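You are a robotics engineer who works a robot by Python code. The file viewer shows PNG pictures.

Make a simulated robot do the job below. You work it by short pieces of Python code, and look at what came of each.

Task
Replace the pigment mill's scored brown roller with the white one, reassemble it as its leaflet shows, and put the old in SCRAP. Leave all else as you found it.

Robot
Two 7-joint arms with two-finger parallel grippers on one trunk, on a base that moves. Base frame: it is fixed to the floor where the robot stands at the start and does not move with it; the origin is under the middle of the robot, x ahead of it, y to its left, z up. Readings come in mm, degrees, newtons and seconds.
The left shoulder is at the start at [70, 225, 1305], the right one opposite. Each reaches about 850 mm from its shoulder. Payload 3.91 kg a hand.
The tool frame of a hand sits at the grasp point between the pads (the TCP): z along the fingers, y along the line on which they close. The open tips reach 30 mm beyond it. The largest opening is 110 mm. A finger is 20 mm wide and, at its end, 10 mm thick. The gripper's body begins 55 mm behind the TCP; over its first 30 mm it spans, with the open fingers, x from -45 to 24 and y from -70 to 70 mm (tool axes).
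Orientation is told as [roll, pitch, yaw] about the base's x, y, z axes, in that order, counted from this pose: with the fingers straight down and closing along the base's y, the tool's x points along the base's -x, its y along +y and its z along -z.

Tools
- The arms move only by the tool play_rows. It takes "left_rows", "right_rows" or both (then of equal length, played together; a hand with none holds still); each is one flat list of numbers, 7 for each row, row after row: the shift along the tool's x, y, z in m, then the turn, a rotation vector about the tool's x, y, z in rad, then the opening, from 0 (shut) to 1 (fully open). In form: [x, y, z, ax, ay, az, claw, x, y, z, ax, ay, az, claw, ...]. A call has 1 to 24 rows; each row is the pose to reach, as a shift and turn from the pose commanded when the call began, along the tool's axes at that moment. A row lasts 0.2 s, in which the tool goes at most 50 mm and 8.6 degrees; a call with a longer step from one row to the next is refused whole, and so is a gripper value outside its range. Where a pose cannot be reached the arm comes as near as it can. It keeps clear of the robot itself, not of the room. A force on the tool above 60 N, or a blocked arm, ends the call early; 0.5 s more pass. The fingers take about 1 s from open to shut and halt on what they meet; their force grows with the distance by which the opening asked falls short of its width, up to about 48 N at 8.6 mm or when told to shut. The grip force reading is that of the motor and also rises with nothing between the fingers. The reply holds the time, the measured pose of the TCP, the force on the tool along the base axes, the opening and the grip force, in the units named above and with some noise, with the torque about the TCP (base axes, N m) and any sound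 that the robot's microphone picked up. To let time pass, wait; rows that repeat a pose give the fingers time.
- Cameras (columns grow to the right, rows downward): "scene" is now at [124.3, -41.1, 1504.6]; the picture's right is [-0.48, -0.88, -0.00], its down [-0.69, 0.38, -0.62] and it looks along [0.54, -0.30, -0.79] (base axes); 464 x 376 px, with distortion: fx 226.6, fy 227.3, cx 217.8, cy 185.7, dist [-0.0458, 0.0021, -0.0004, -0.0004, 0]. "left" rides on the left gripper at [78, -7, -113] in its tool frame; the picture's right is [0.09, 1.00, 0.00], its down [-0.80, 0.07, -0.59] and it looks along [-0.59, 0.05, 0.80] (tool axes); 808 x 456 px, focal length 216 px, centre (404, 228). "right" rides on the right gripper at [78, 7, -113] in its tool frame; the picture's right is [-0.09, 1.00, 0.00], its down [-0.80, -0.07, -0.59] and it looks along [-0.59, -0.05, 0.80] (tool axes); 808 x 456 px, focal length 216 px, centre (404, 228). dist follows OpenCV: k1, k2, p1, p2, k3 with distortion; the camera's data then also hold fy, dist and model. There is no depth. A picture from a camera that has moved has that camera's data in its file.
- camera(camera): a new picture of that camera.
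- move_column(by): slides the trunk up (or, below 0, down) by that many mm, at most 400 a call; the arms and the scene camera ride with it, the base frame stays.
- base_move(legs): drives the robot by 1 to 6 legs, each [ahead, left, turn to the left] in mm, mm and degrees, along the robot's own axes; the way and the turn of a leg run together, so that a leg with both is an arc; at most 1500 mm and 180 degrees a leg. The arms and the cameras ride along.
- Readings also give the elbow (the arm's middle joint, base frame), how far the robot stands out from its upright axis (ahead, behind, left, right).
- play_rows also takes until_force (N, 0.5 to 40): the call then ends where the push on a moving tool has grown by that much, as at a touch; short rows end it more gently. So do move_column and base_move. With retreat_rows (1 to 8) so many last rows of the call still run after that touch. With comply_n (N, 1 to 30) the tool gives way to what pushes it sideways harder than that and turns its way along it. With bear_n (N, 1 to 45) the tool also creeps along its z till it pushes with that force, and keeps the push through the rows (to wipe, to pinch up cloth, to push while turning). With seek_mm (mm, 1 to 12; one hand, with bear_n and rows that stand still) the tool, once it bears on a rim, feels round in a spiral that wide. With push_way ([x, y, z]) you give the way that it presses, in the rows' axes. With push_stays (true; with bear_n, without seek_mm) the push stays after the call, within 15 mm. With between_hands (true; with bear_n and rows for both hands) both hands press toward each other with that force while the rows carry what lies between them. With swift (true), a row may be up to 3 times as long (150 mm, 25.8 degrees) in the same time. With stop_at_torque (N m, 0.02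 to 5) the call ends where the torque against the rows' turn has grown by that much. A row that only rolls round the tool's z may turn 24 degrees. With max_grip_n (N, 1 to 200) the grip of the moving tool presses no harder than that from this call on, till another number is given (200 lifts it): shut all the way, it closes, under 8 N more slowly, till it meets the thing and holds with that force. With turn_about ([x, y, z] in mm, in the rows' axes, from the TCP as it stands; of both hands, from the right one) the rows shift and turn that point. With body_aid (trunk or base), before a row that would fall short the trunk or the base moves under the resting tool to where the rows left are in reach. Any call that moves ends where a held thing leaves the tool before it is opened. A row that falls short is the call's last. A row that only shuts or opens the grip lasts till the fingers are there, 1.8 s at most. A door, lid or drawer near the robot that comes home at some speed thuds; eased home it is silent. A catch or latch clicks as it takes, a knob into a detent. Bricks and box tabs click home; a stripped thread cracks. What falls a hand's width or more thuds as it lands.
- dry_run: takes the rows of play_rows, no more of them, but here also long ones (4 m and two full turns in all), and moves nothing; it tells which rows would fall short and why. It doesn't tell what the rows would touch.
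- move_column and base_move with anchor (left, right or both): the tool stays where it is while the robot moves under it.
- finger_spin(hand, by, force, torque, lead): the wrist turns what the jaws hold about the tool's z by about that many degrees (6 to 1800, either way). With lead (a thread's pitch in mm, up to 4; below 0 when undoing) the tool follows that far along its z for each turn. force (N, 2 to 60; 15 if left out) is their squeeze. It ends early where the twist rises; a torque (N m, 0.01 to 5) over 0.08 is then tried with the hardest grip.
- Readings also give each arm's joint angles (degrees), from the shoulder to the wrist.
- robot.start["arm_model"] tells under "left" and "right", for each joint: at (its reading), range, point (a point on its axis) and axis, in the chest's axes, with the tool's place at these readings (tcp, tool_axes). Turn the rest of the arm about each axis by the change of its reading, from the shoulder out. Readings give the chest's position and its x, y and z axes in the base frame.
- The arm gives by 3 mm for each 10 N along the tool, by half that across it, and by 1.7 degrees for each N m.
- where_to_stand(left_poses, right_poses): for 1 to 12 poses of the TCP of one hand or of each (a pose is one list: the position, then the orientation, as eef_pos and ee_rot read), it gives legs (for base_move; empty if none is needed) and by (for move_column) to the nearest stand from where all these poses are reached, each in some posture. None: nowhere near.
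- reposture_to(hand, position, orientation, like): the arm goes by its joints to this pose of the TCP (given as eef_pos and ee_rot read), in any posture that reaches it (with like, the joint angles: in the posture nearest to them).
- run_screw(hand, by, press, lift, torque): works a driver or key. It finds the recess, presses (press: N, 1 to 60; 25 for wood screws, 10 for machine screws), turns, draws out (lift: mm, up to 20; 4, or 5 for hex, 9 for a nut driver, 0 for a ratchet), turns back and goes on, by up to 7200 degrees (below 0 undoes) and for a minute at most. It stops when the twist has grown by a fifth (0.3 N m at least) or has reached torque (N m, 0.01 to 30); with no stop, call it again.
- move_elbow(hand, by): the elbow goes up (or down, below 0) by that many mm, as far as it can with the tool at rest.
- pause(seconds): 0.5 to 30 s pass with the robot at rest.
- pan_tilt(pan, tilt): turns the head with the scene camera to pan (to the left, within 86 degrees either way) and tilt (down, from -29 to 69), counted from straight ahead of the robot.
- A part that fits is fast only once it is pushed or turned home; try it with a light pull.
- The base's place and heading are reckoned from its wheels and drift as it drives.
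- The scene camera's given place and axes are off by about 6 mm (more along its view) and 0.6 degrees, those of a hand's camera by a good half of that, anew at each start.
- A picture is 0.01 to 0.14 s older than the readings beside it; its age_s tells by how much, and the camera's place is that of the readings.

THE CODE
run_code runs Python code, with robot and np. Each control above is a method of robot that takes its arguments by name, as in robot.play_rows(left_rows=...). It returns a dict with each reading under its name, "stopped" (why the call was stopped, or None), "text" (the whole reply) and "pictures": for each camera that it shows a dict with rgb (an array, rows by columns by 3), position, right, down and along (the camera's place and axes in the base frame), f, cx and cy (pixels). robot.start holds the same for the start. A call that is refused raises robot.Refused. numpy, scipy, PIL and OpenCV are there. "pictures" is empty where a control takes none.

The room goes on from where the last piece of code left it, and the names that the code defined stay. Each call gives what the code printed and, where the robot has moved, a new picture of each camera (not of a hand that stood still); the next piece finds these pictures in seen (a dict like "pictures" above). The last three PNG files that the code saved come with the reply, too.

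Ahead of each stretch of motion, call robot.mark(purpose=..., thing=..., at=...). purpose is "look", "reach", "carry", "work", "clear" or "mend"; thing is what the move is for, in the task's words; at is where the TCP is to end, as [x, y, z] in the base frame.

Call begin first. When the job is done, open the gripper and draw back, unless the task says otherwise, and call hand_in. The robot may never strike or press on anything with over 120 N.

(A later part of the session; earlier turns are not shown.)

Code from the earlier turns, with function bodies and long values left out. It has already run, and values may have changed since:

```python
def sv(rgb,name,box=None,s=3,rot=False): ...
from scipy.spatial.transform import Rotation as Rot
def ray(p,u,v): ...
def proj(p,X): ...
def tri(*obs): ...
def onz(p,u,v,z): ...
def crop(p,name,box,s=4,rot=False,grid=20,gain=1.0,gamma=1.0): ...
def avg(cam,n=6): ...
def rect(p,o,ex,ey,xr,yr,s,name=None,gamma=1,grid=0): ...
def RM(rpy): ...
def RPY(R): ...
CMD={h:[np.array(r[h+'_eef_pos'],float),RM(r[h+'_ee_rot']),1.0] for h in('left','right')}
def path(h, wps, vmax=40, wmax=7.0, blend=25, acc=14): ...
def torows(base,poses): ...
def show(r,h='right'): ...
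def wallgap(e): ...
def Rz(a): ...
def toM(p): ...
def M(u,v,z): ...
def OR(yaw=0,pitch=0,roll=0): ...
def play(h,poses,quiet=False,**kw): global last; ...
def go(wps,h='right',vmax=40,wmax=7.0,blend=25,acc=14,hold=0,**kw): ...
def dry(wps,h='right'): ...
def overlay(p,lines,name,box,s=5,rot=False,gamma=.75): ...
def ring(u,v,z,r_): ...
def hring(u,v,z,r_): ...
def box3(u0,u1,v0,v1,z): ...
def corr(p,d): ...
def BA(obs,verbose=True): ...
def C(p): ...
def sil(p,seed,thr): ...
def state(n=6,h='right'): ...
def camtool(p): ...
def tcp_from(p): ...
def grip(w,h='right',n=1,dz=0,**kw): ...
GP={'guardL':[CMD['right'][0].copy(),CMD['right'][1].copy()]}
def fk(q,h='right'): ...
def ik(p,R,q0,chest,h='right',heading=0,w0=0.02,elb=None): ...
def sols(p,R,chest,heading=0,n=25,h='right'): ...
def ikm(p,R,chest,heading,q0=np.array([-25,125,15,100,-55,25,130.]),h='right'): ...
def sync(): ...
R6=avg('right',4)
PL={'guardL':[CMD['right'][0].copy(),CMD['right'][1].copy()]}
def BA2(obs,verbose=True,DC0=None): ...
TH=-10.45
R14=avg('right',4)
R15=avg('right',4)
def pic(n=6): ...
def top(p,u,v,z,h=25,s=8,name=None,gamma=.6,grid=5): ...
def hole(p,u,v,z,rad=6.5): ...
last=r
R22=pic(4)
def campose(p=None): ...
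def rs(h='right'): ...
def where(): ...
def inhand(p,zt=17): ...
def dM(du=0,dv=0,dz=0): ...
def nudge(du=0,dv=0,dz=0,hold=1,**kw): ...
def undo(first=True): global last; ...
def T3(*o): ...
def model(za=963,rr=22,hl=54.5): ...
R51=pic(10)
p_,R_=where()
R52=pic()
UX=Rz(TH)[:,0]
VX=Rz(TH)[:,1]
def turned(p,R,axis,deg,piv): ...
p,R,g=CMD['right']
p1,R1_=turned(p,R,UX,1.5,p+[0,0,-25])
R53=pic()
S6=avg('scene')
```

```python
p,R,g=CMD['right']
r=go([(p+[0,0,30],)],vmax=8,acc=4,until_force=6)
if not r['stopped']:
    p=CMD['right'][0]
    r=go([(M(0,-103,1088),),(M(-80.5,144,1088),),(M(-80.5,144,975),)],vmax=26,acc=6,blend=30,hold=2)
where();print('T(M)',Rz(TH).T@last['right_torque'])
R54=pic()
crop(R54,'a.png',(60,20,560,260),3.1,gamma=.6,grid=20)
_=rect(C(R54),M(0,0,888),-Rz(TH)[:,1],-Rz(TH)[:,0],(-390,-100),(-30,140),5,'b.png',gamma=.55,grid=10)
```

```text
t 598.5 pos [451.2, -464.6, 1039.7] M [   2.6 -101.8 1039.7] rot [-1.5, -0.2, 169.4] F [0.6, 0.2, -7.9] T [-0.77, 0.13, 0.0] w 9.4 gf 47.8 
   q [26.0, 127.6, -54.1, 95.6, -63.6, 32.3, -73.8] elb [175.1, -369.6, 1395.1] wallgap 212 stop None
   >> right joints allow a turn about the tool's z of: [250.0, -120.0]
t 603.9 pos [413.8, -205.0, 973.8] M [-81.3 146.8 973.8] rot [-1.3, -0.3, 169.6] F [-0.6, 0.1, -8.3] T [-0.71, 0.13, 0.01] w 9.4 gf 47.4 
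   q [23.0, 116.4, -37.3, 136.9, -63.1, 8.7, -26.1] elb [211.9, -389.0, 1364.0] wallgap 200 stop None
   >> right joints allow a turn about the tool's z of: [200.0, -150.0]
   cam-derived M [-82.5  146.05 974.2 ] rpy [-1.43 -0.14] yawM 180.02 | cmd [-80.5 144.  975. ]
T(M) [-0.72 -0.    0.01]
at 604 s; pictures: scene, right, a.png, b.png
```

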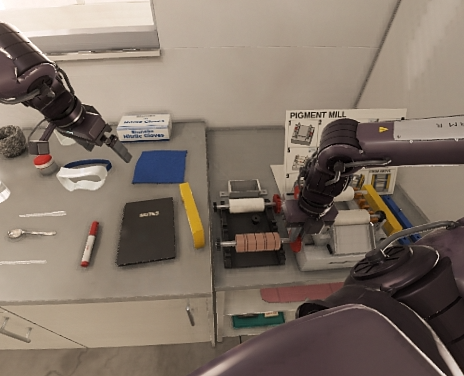

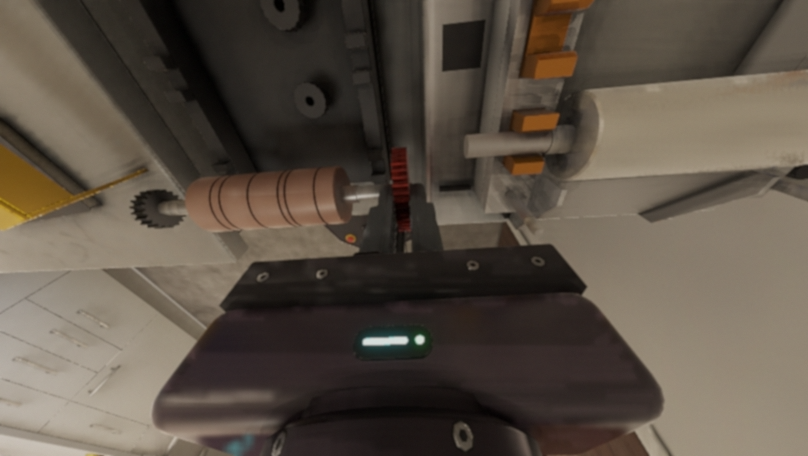

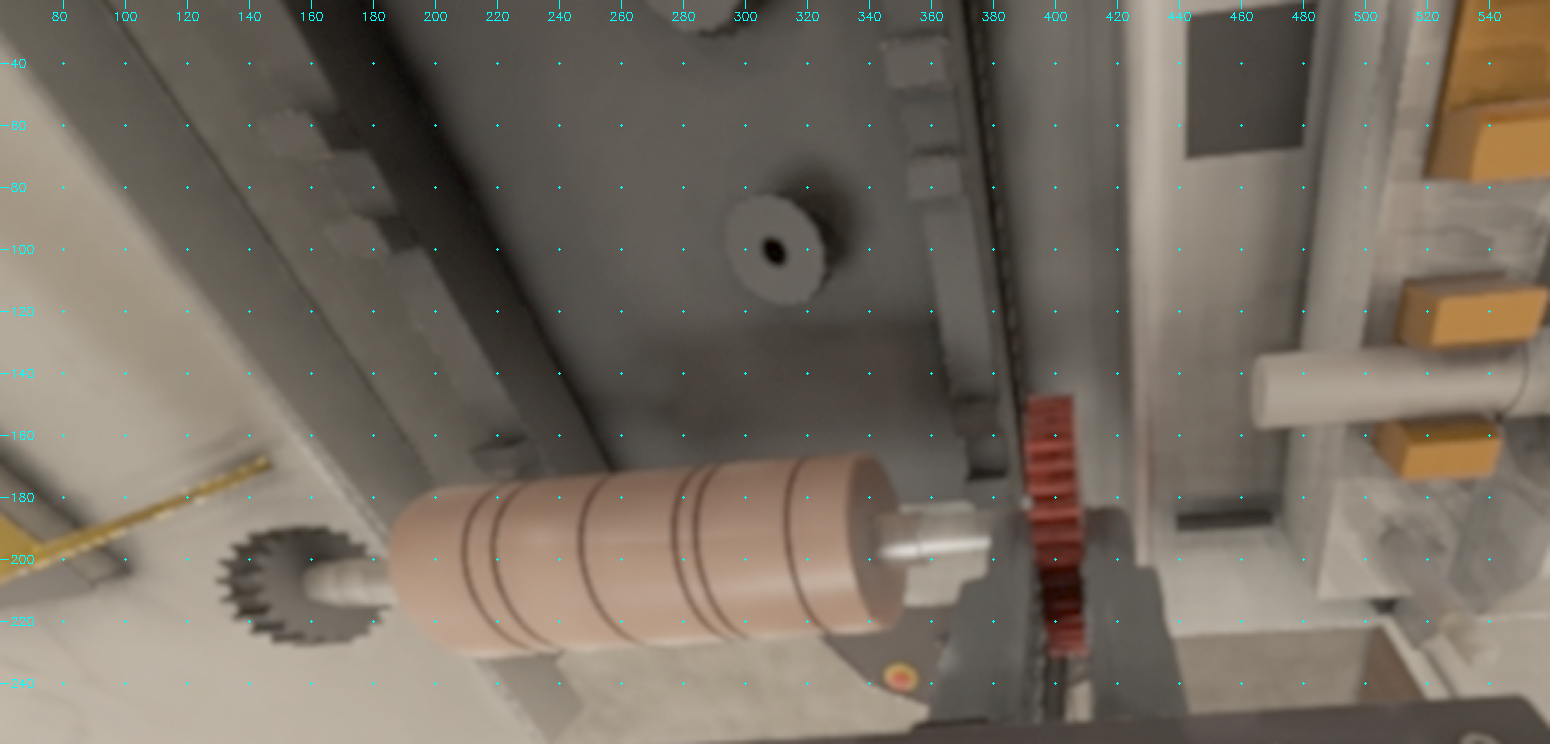

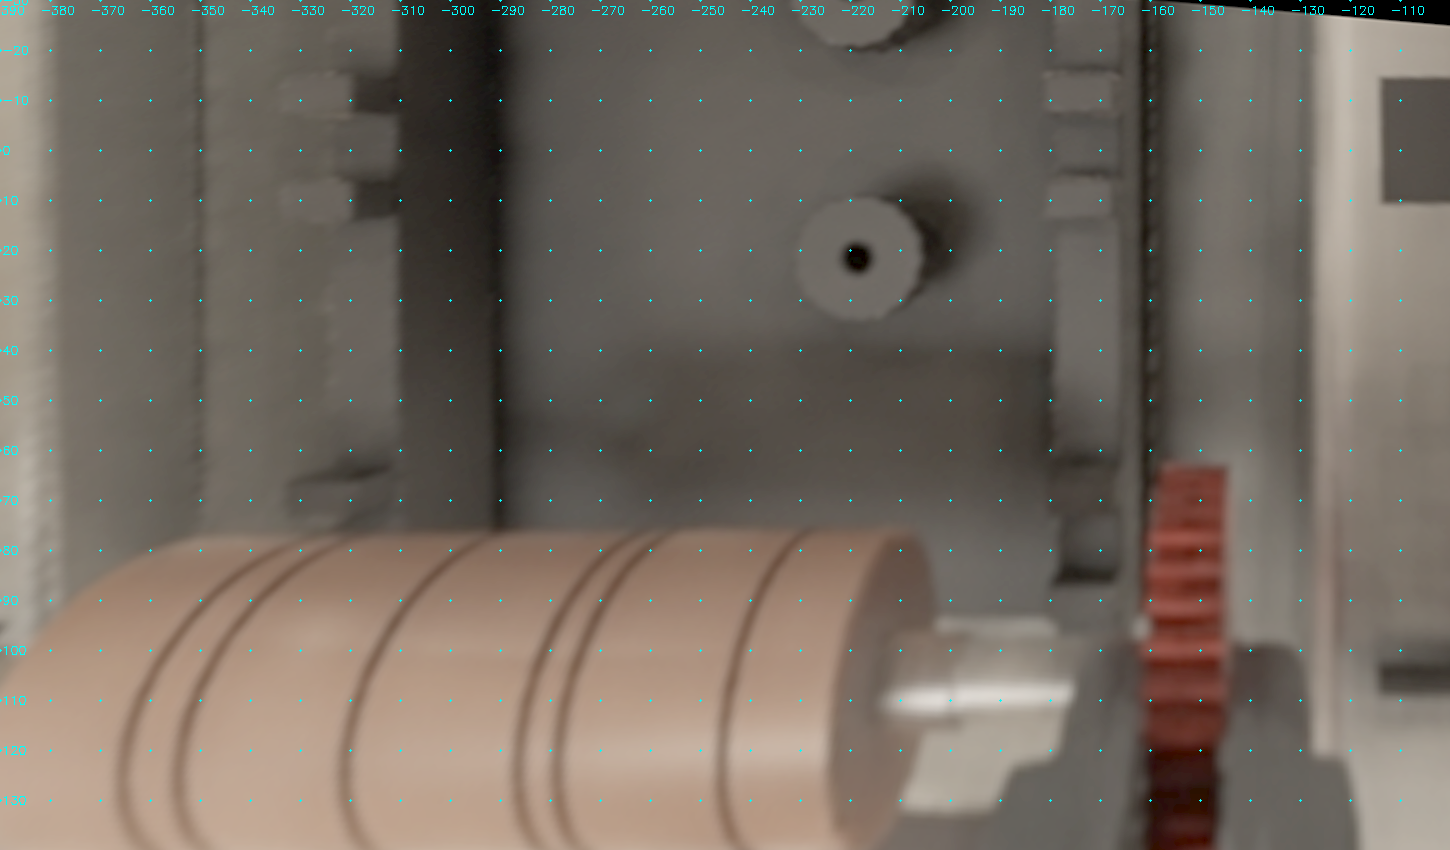

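```python
p,R,g=CMD['right']
_,Rn=turned(p,R,UX,-0.9,p)
r=go([(M(-77.8,145.6,940),Rn)],vmax=12,acc=5,hold=2,until_force=4)
where();R55=pic()
_=rect(C(R55),M(0,0,888),-Rz(TH)[:,1],-Rz(TH)[:,0],(-390,-100),(20,140),5,'b.png',gamma=.55,grid=10)
crop(R55,'a.png',(100,100,460,260),4.3,gamma=.55,grid=20)
```

```text
t 606.2 pos [416.8, -205.7, 938.3] M [-78.2 146.6 938.3] rot [-0.5, -0.1, 169.5] F [-0.4, 0.0, -7.6] T [-0.72, 0.13, 0.03] w 9.4 gf 47.8 
   q [18.5, 110.6, -38.6, 134.0, -62.5, 1.7, -27.2] elb [235.9, -394.5, 1333.3] wallgap 200 stop None
   >> right joints allow a turn about the tool's z of: [200.0, -150.0]
   cam-derived M [-80.2  146.94 938.42] rpy [-0.6  -0.03] yawM 180.02 | cmd [-77.8 145.6 940. ]
at 606 s; pictures: scene, right, b.png, a.png
```

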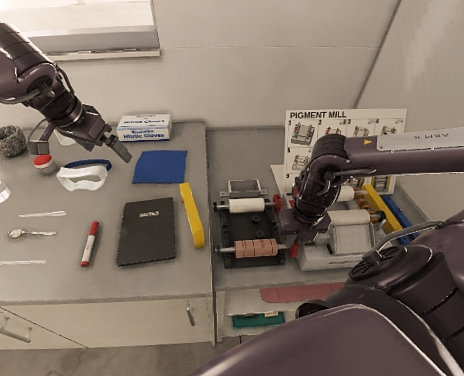

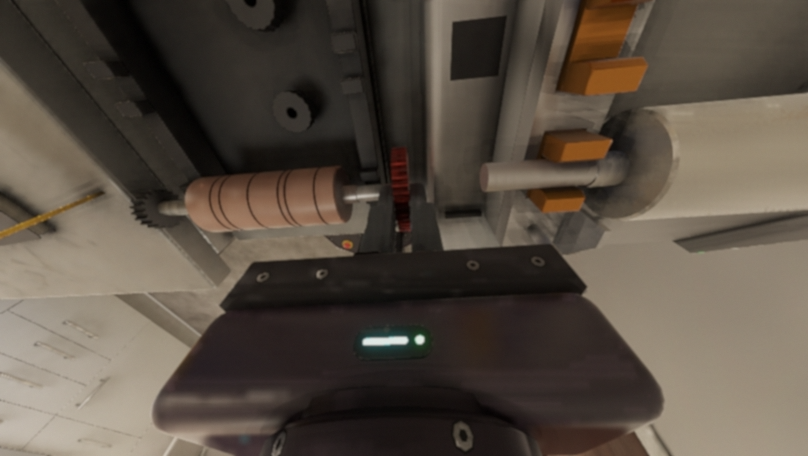

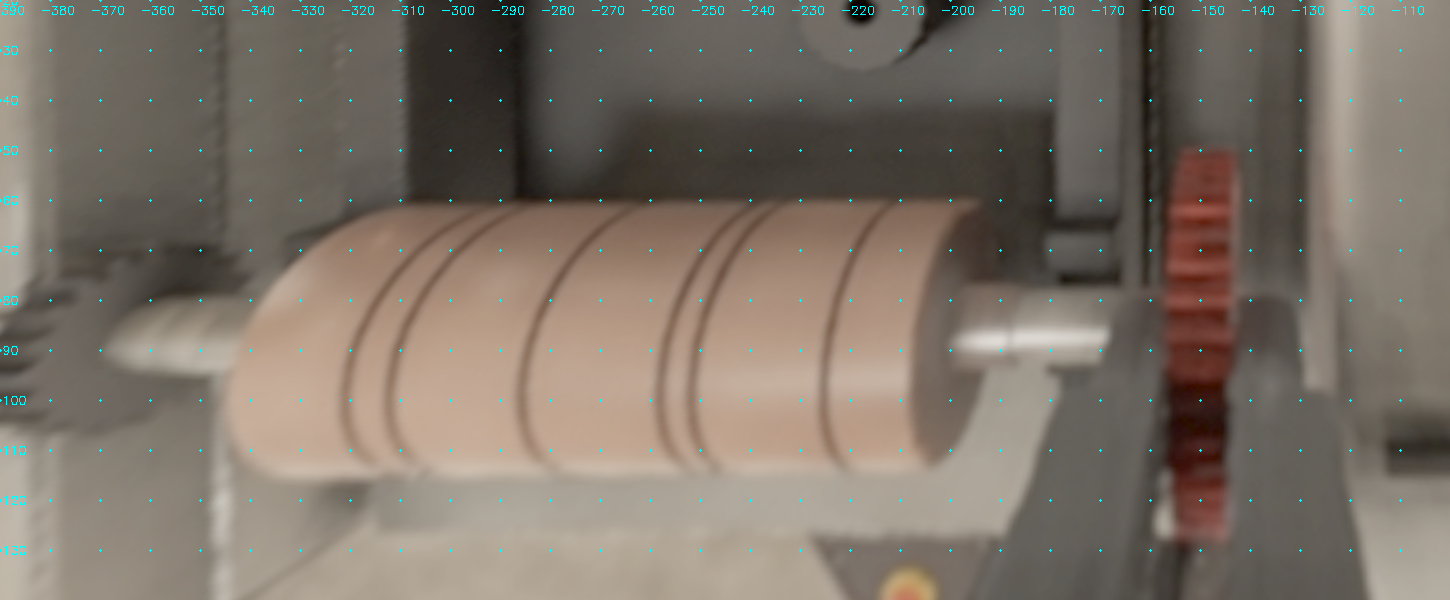

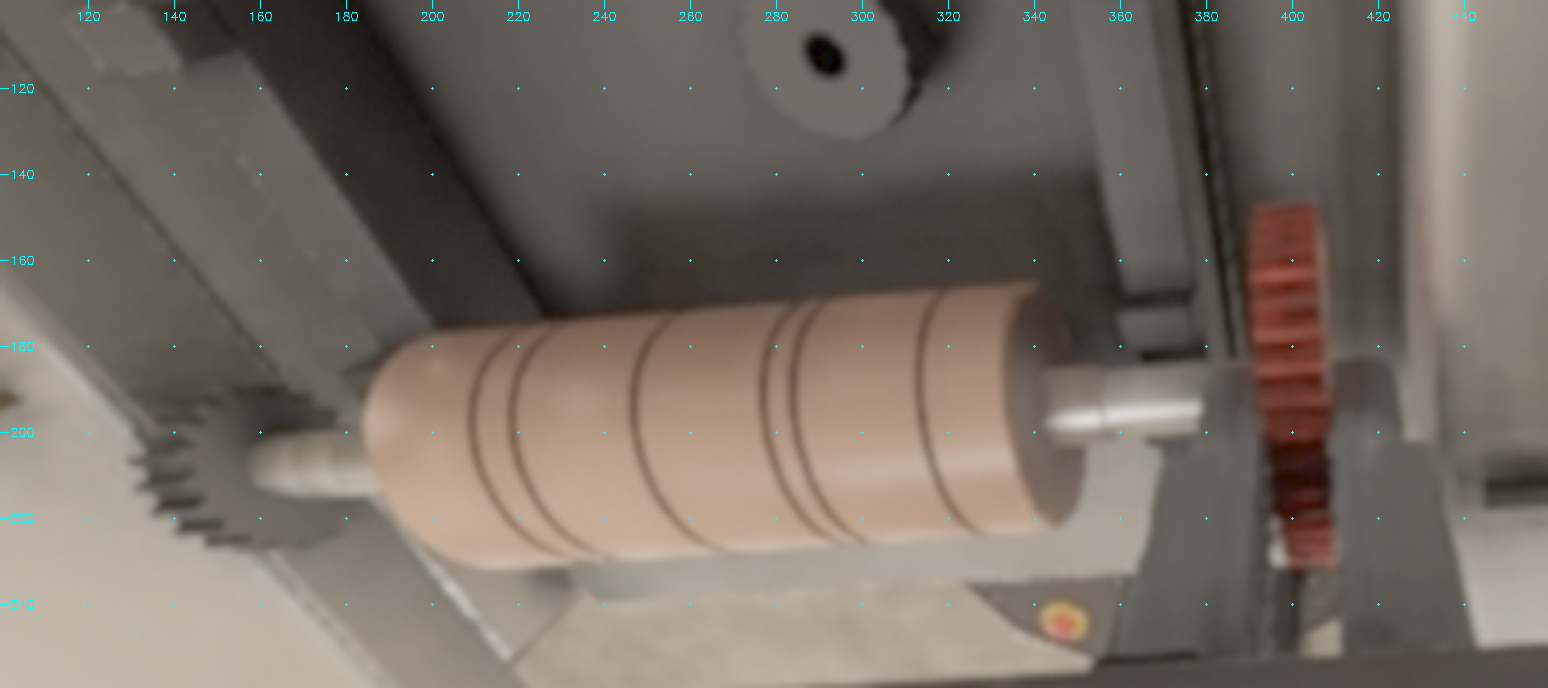

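```python
p,R,g=CMD['right']
r=go([(p+dM(-0.7,0,-3),),(p+dM(-0.7,0,-22),)],vmax=5,acc=4,until_force=7,blend=1)
where();print('T(M)',Rz(TH).T@last['right_torque']);R56=pic()
crop(R56,'a.png',(100,100,460,260),4.3,gamma=.55,grid=20)
```

```text
t 607.8 pos [416.0, -206.8, 927.5] M [-78.8 145.4 927.5] rot [-0.7, -0.3, 169.6] F [-1.1, -0.7, -8.1] T [-0.76, 0.2, 0.0] w 9.4 gf 48.0 
   q [17.2, 109.1, -39.5, 132.9, -61.7, -0.1, -28.1] elb [240.6, -394.9, 1327.4] wallgap 200 stop stopped in row 5 (right hand): the force on the tool changed by as much as was asked; the commanded pose now lies on the row's line, as far along as the tool got
   >> right joints allow a turn about the tool's z of: [200.0, -150.0]
   >> stopped in row 5 (right hand): the force on the tool changed by as much as was asked; the commanded pose now lies on the row's line, as far along as the tool got
   cam-derived M [-78.48 145.07 928.32] rpy [-0.65 -0.31] yawM 180.06 | cmd [-78.81 145.38 927.5 ]
T(M) [-0.78  0.06  0.  ]
at 608 s; pictures: scene, right, a.png
```

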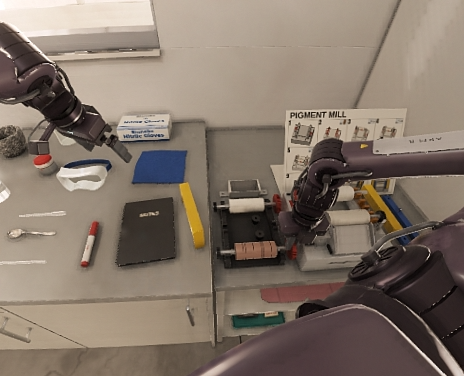

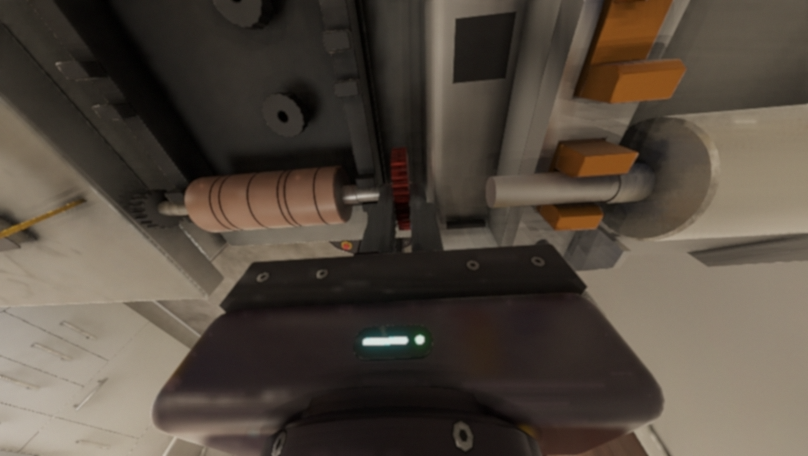

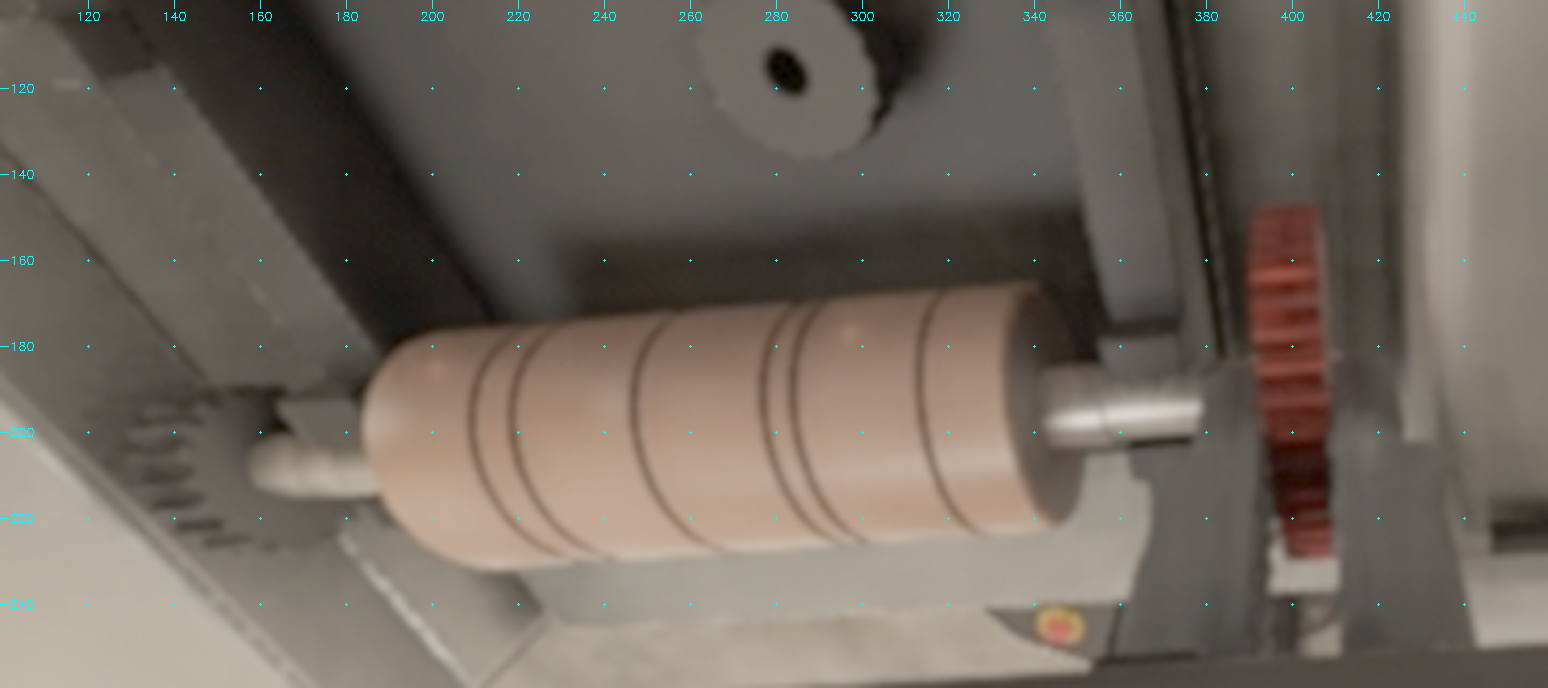

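```python
def rollerlines(u,vc,z,yaw=0):
    Ls=[ring(u,vc+s*54.7,z,22) for s in(-1,1)]+[ring(u,vc-96,z,31),ring(u,vc-96,z,6),ring(u,vc+96,z,6),ring(u,vc-66,z,7)]
    return Ls
Ls=rollerlines(80.5,249.5,887)
_=overlay(C(R22),Ls,'a.png',(100,30,620,220),3)
_=overlay(C(R6),Ls,'b.png',(100,140,370,240),5.5)
R14['cam']='R';_=overlay(C(R15),Ls,'c.png',(480,0,700,250),4)
```

```text
at 608 s; pictures: a.png, b.png, c.png
```

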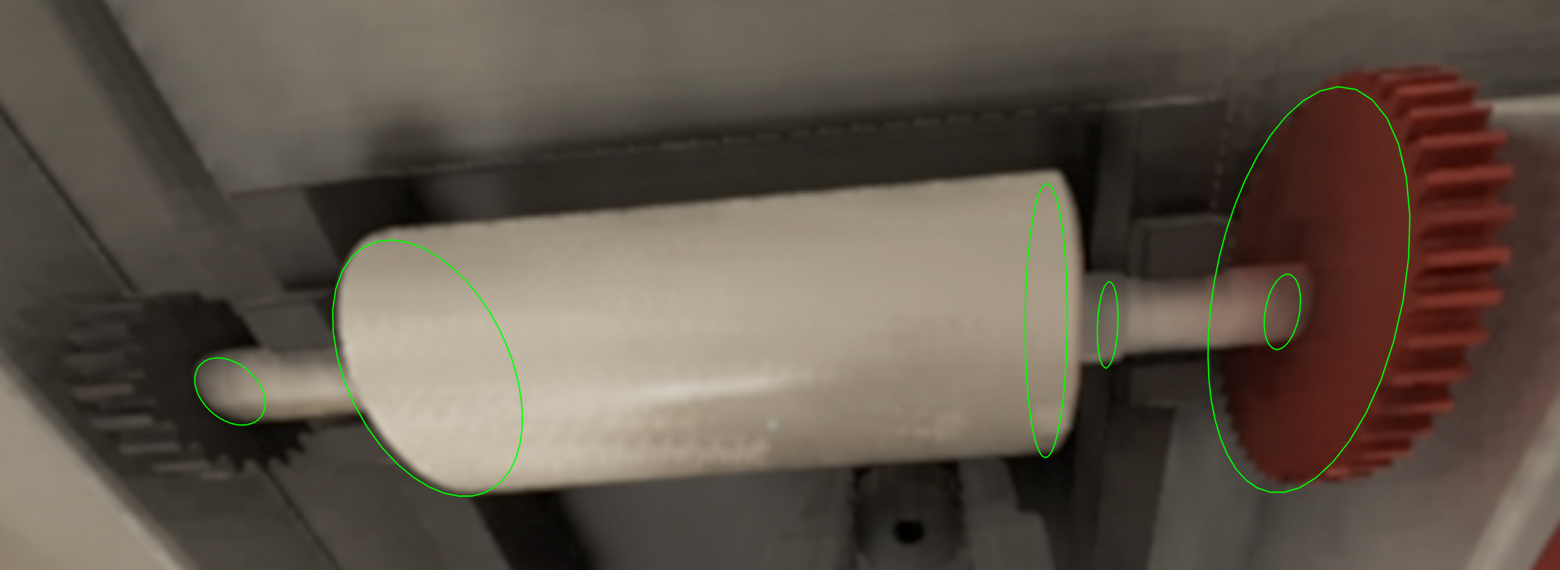

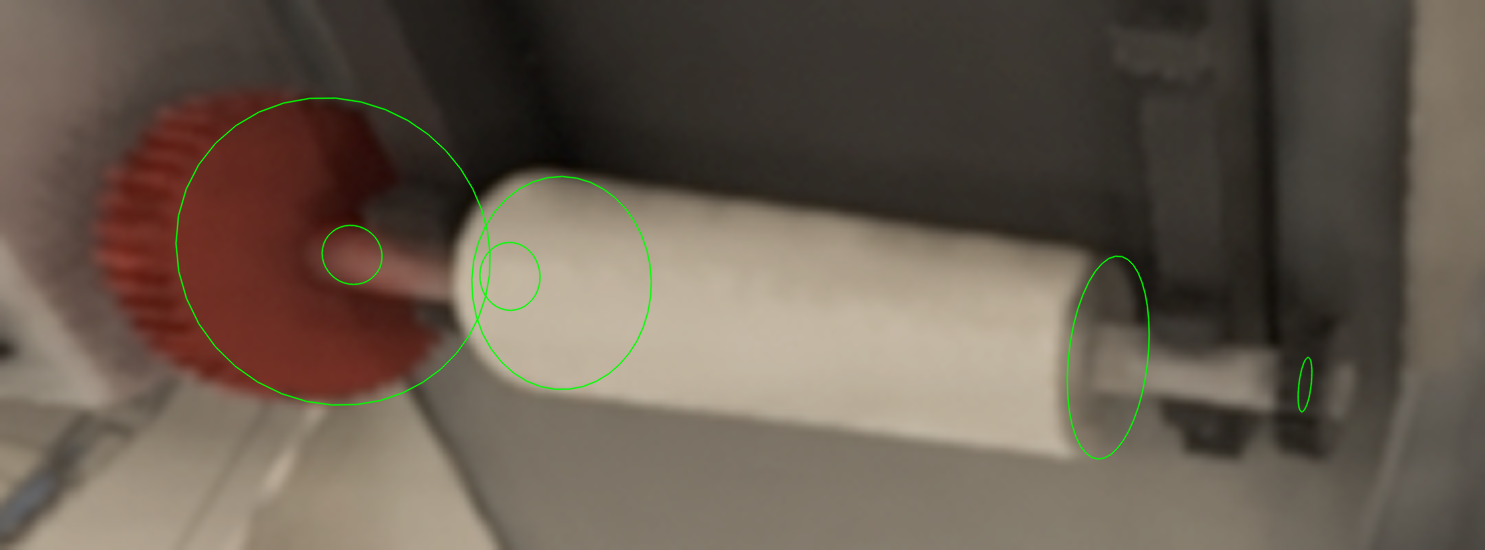

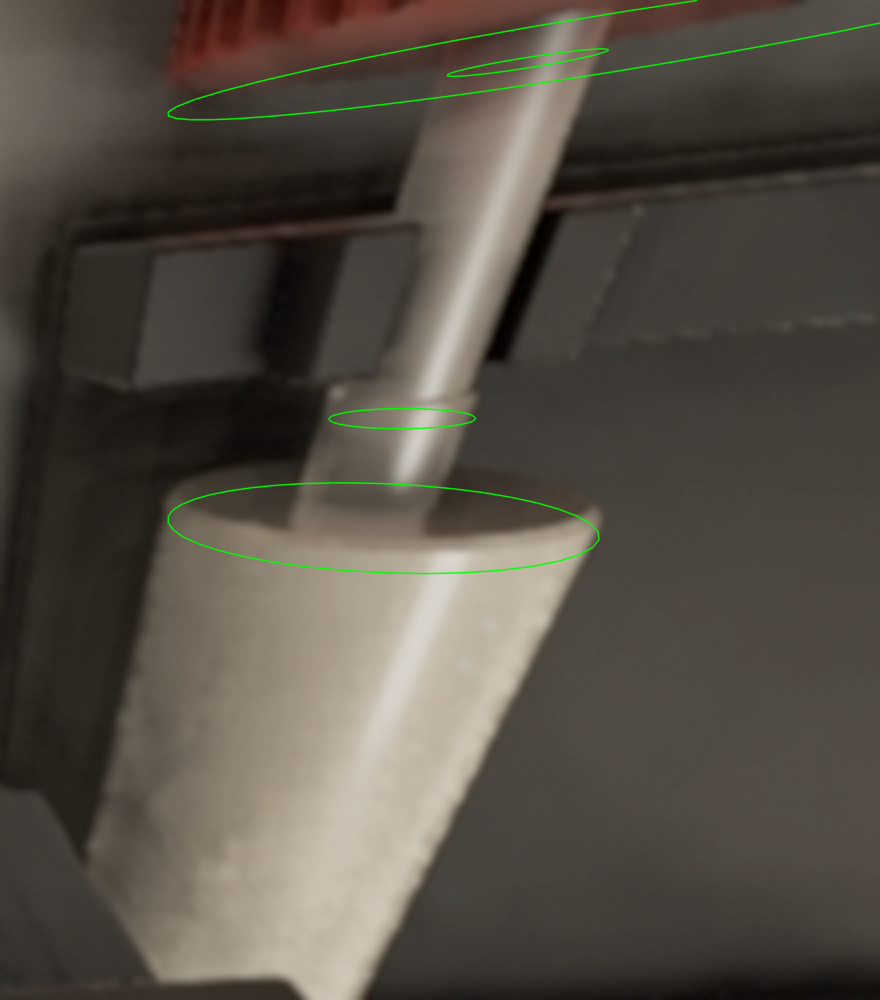

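```python
p,R,g=CMD['right']
_,Rn=turned(p,R,UX,-0.5,p)
r=play('right',[(p+dM(-0.6,1.8,-0.3),R,g),(p+dM(-0.6,1.8,-2),R,g),(p+dM(-0.6,2.0,-3.5),Rn,g),(p+dM(-0.6,2.0,-3.5),Rn,g),(p+dM(-0.6,2.0,-3.5),Rn,g)])
where();print('T(M)',Rz(TH).T@last['right_torque'],last.get('right_mean force'));R57=pic()
crop(R57,'a.png',(100,100,460,260),4.3,gamma=.55,grid=20)
```

```text
t 608.8 pos [416.7, -204.6, 926.4] M [-78.5 147.7 926.4] rot [-0.5, -0.1, 169.6] F [-1.3, -2.5, 3.5] T [-0.63, 0.15, 0.02] w 9.4 gf 47.4 
   q [17.0, 108.2, -38.9, 132.7, -62.4, -0.5, -27.8] elb [240.5, -393.9, 1322.2] wallgap 201 stop None
   >> right joints allow a turn about the tool's z of: [200.0, -150.0]
   cam-derived M [-78.94 149.14 926.5 ] rpy [-0.51 -0.17] yawM 179.89 | cmd [-79.41 147.38 924.  ]
T(M) [-0.65  0.03  0.02] [-1.15, -1.48, 2.27]
at 609 s; pictures: scene, a.png
```

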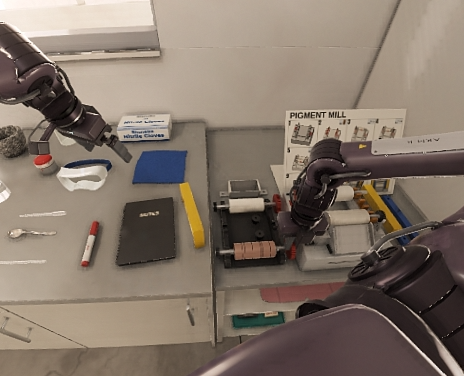

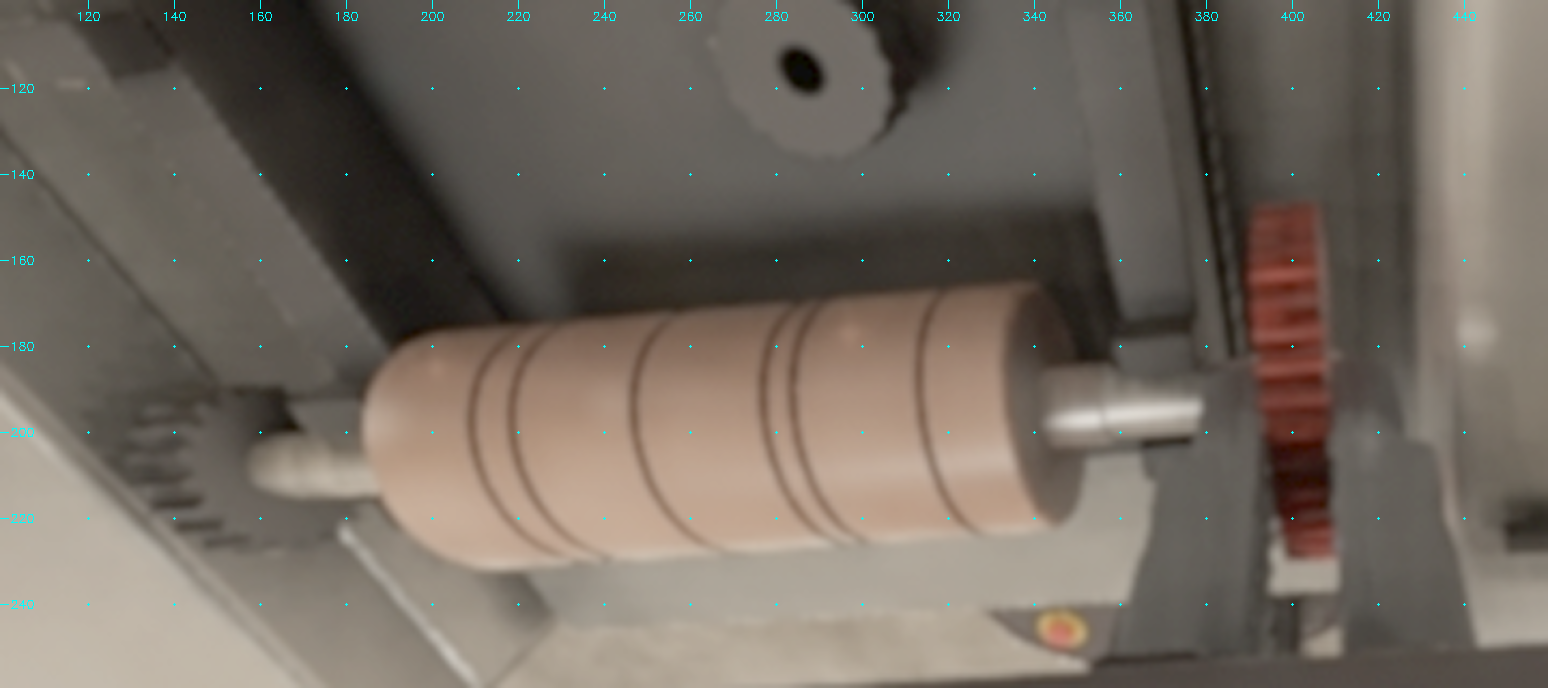

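```python
rs();PL['old']=[CMD['right'][0].copy(),CMD['right'][1].copy()]
robot.mark(purpose="clear",thing="brown roller",at=list(M(-79,148,1000)))
r=grip(19,n=3,dz=1.5)
where();R58=pic(4)
ax=M(81.3,146.6,887)
pg,Rg=turned(ax+[0,0,39],OR(0),VX,15,ax)
zt=Rg[:,2]
robot.mark(purpose="reach",thing="white roller",at=list(pg))
p=CMD['right'][0]
wps=[(p+[0,0,60],),(M(-40,165,1020),OR(135),22),(M(60,165,1020),OR(40),22),(pg-zt*70,Rg,20),(pg-zt*36,Rg,20)]
dry(wps+[(pg,Rg)])
crop(R58,'a.png',(100,100,460,260),4.3,gamma=.55,grid=20)
```

```text
t 609.9 pos [417.6, -202.6, 925.5] M [-78.  149.8 925.5] rot [-0.1, -0.2, 169.6] F [0.2, 0.9, 1.8] T [0.01, -0.03, 0.02] w 18.6 gf 0.4 
   q [16.5, 107.3, -38.1, 132.6, -63.5, -1.1, -27.3] elb [246.3, -394.9, 1321.1] wallgap 201 stop None
   >> right joints allow a turn about the tool's z of: [200.0, -150.0]
   cam-derived M [-79.96 149.58 924.85] rpy [-0.14 -0.25] yawM 180.04 | cmd [-78.94 149.14 928.  ]
every row is in reach
at 610 s; pictures: scene, right, a.png
```

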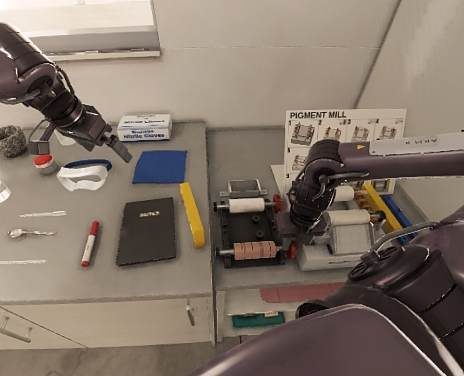

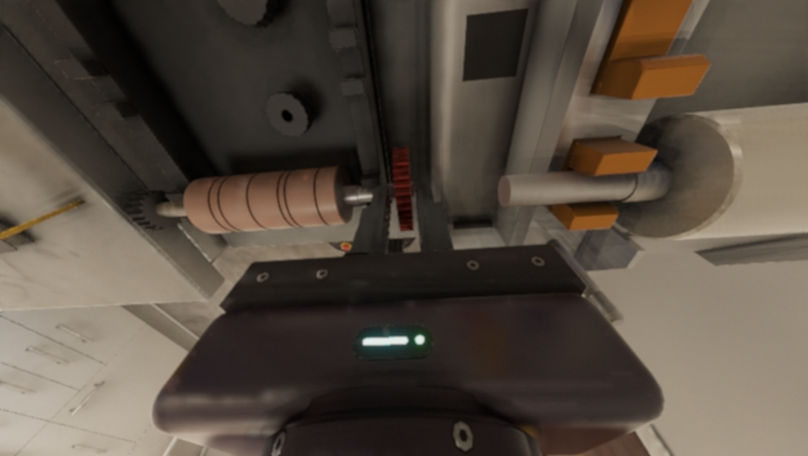

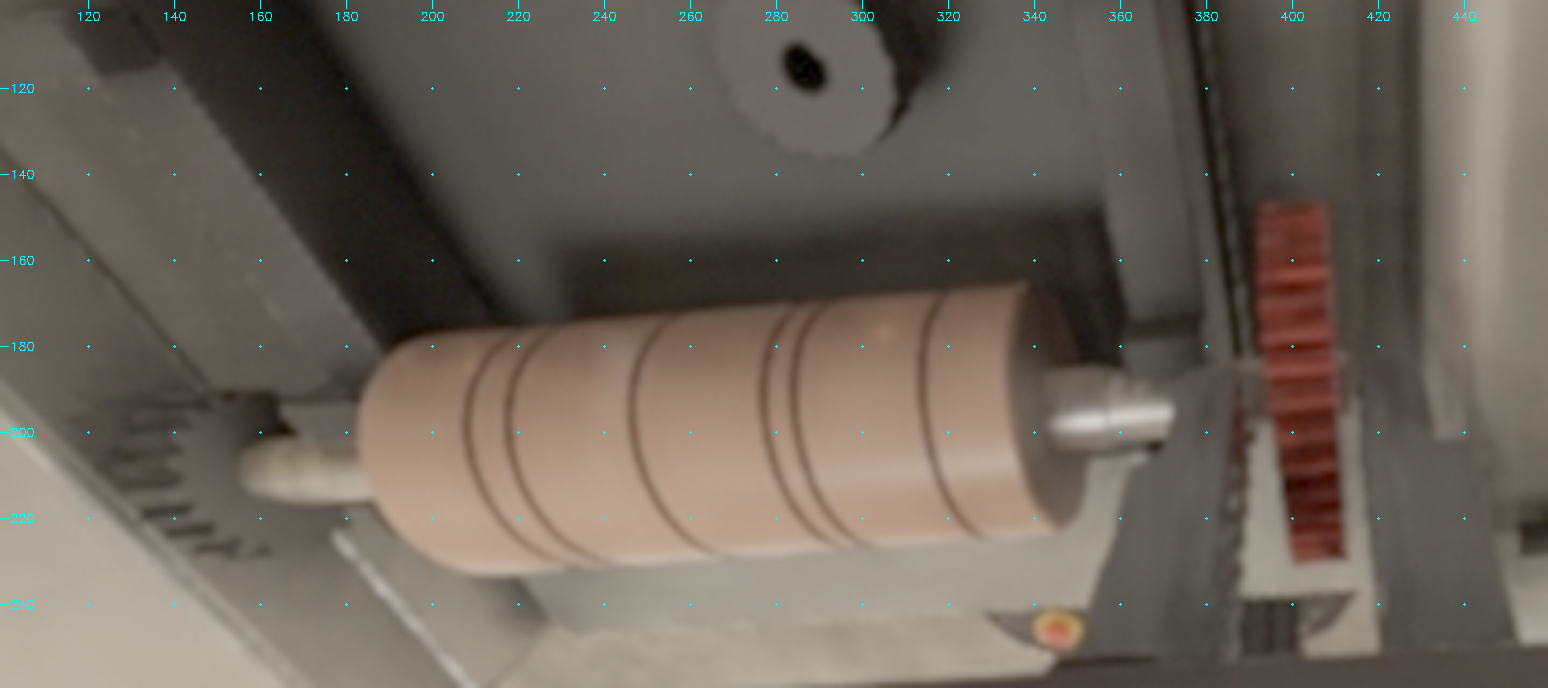

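```python
rs();p=CMD['right'][0]
wps=[(p+[0,0,60],),(M(-40,165,1020),OR(135),22),(M(60,165,1020),OR(40),22),(pg-zt*70,Rg,20),(pg-zt*36,Rg,20)]
r=go(wps,blend=25,acc=10,hold=2)
where();print(toM(pg-zt*36),RPY(Rg));R59=pic()
_=overlay(C(R59),rollerlines(81.5,247.7,887)+[ring(81.5,141.6,887,31)],'a.png',(340,80,720,260),4)
```

```text
t 618.0 pos [593.3, -239.8, 958.8] M [101.5 145.1 958.8] rot [0.1, 14.9, -10.3] F [-0.7, -0.7, -0.2] T [0.03, -0.03, 0.02] w 20.5 gf 0.0 
   q [-50.8, 128.7, 17.5, 79.9, -65.7, 40.5, 134.6] elb [386.5, -285.5, 1345.7] wallgap 336 stop None
   >> right joints allow a turn about the tool's z of: [40.0, -330.0]
   cam-derived M [100.98 145.08 960.58] rpy [ 0.19 14.96] yawM 0.1 | cmd [100.71 146.6  959.44]
[100.71 146.6  959.44] [ -0.    15.   -10.45]
at 618 s; pictures: scene, right, a.png
```

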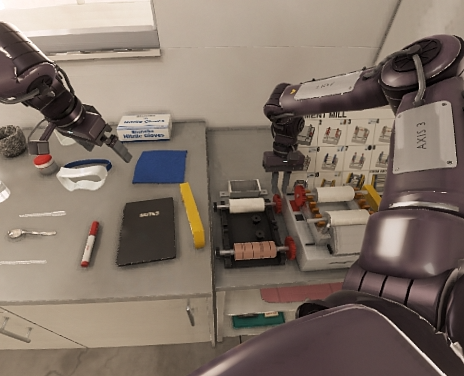

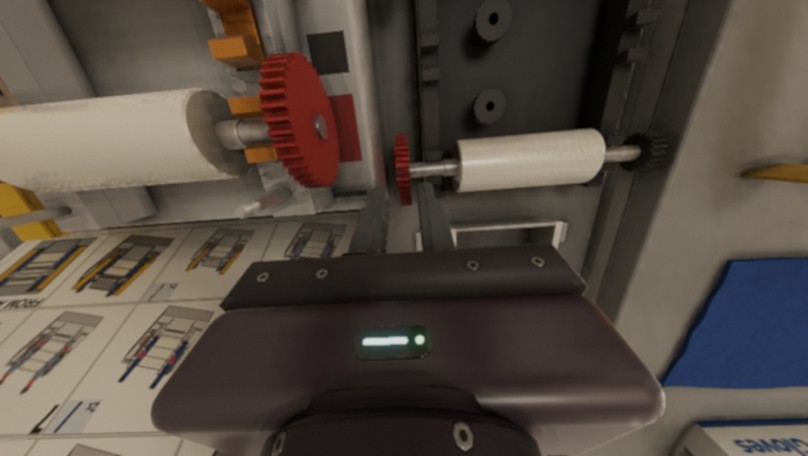

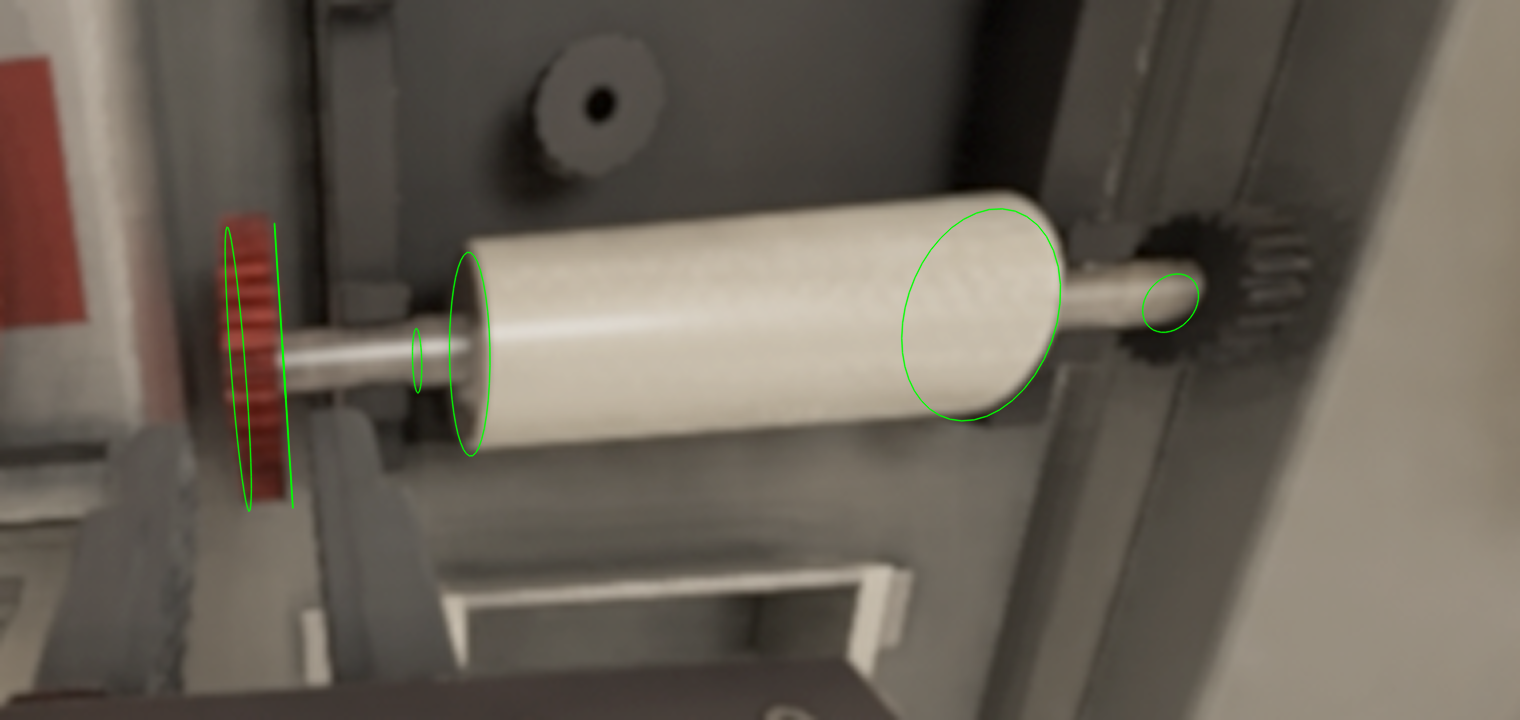

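```python
r=go([(pg+dM(-2.2,0,0)-zt*22,Rg,19),(pg+dM(-2.2,0,0)+zt*1.0,Rg,18)],vmax=10,acc=8,hold=1,until_force=4,blend=3)
where()
r=grip(0,n=2,max_grip_n=200)
p_,R_=where();GP['new']=[p_,R_];R60=pic()
crop(R60,'a.png',(340,80,740,260),3.9,gamma=.7,grid=20)
```

```text
t 619.3 pos [591.6, -237.8, 950.8] M [ 99.5 146.7 950.8] rot [0.0, 15.0, -10.3] F [1.1, 0.6, -0.4] T [-0.01, -0.02, -0.02] w 18.6 gf 0.0 
   q [-51.6, 128.1, 17.9, 80.8, -64.9, 39.4, 135.5] elb [387.6, -289.0, 1340.8] wallgap 332 stop stopped in row 3 (right hand): the force on the tool changed by as much as was asked; the commanded pose now lies on the row's line, as far along as the tool got
   >> right joints allow a turn about the tool's z of: [40.0, -330.0]
   >> stopped in row 3 (right hand): the force on the tool changed by as much as was asked; the commanded pose now lies on the row's line, as far along as the tool got
   cam-derived M [ 98.15 146.7  949.12] rpy [ 0.01 15.05] yawM -0.01 | cmd [ 99.5  146.75 950.8 ]
t 620.0 pos [591.1, -237.8, 950.7] M [ 99.  146.7 950.7] rot [0.0, 15.2, -10.4] F [0.3, -0.4, -0.6] T [-0.02, -0.03, -0.01] w 0.3 gf 37.4 
   q [-51.8, 128.2, 17.9, 80.6, -64.8, 39.5, 135.4] elb [387.6, -289.0, 1340.8] wallgap 332 stop None
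   >> right joints allow a turn about the tool's z of: [40.0, -330.0]
   cam-derived M [ 97.73 146.52 949.06] rpy [ 0.04 15.12] yawM 0.02 | cmd [ 99.5  146.75 950.8 ]
at 620 s; pictures: scene, right, a.png
```

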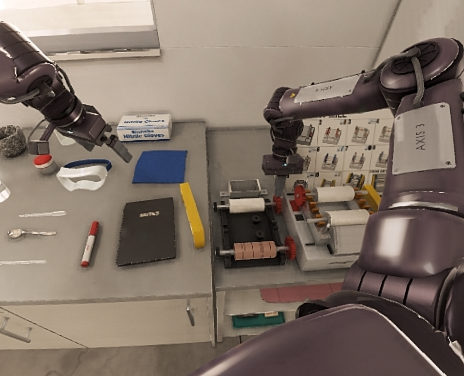

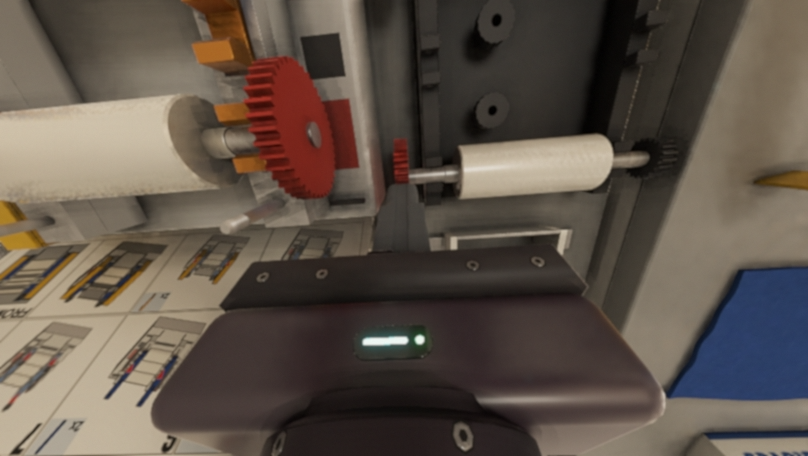

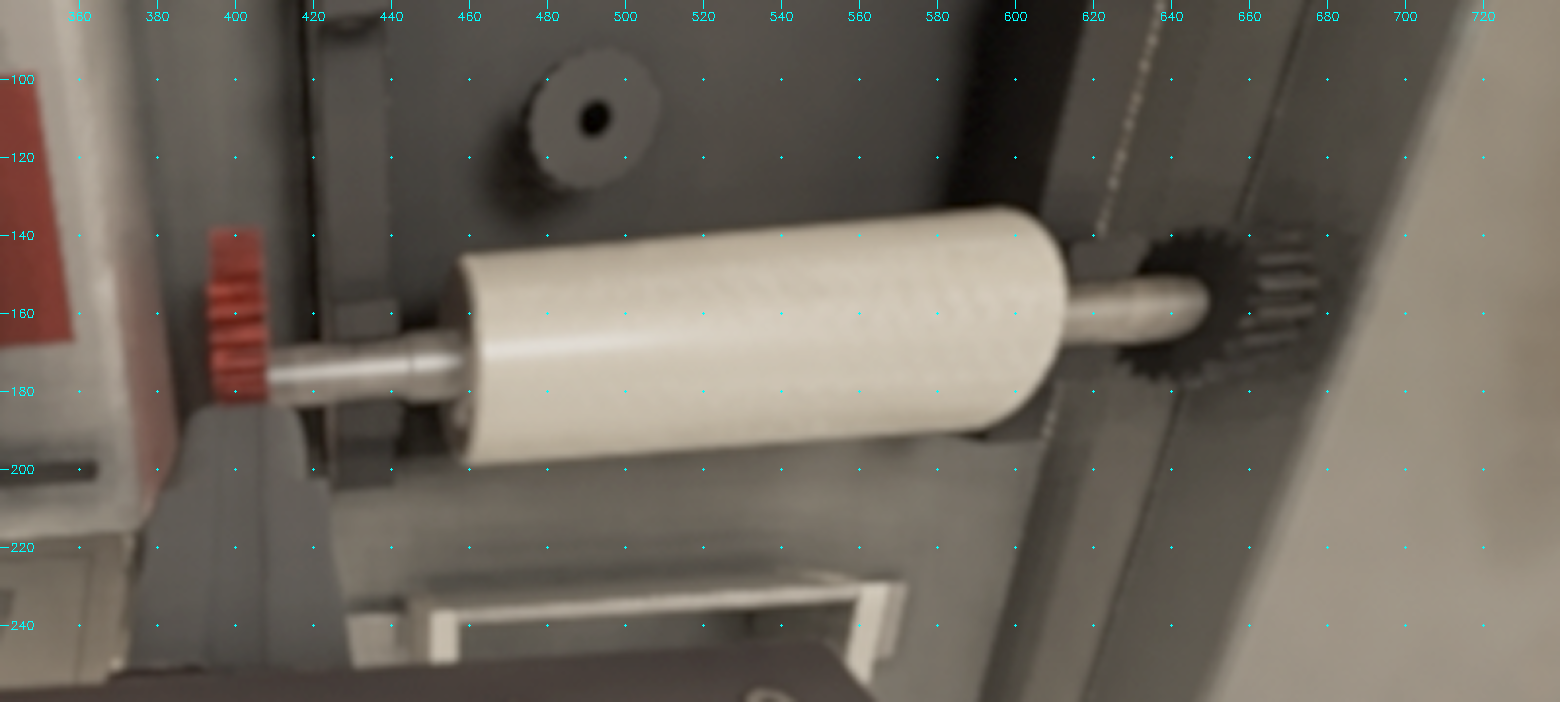

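```python
S7=avg('scene');crop(S7,'a.png',(220,70,380,250),7,gamma=.8,grid=0)
L3=avg('left');crop(L3,'b.png',(0,0,330,330),4,gamma=.7,grid=0,rot=True)
_=overlay(C(R60),rollerlines(79.3,246.7,887)+[ring(79.3,140.6,887,31)],'c.png',(340,80,720,260),4)
print(last['text'])
```

```text
t: 620.0
left_eef_pos: [649.1, 226.6, 1145.5]
left_ee_rot: [-0.2, -21.9, -36.6]
left_force: [-0.1, 0.4, -0.1]
left_mean force: [0.06, 0.24, -0.05]
left_torque: [0.03, -0.03, 0.02]
left_width: 110.0
left_grasp_force: 0.0
left_joint angles: [123.0, 0.5, -123.9, 60.3, -49.2, 40.9, 109.8]
left_elbow: [271.6, 378.0, 1393.5]
right_eef_pos: [591.1, -237.8, 950.7]
right_ee_rot: [0.0, 15.2, -10.4]
right_force: [0.3, -0.4, -0.6]
right_mean force: [-0.03, -0.21, -0.14]
right_torque: [-0.02, -0.03, -0.01]
right_width: 0.3
right_grasp_force: 37.4
right_joint angles: [-51.8, 128.2, 17.9, 80.6, -64.8, 39.5, 135.4]
right_elbow: [387.6, -289.0, 1340.8]
right joints allow a turn about the tool's z of: [40.0, -330.0]
trunk travel left (down, up): [-736.0, 204.0]
robot x, y, heading: [25.9, 79.4, 18.0]
stands out: [705.0, 265.0, 289.0, 548.0]
chest position: [31.7, 74.8, 1240.8]
chest axes: [[0.951, 0.3093, -0.0046], [-0.3093, 0.951, 0.0021], [0.005, -0.0005, 1.0]]
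head pan, tilt: [-31.9, 44.9]
at 620 s; pictures: a.png, b.png, c.png
```

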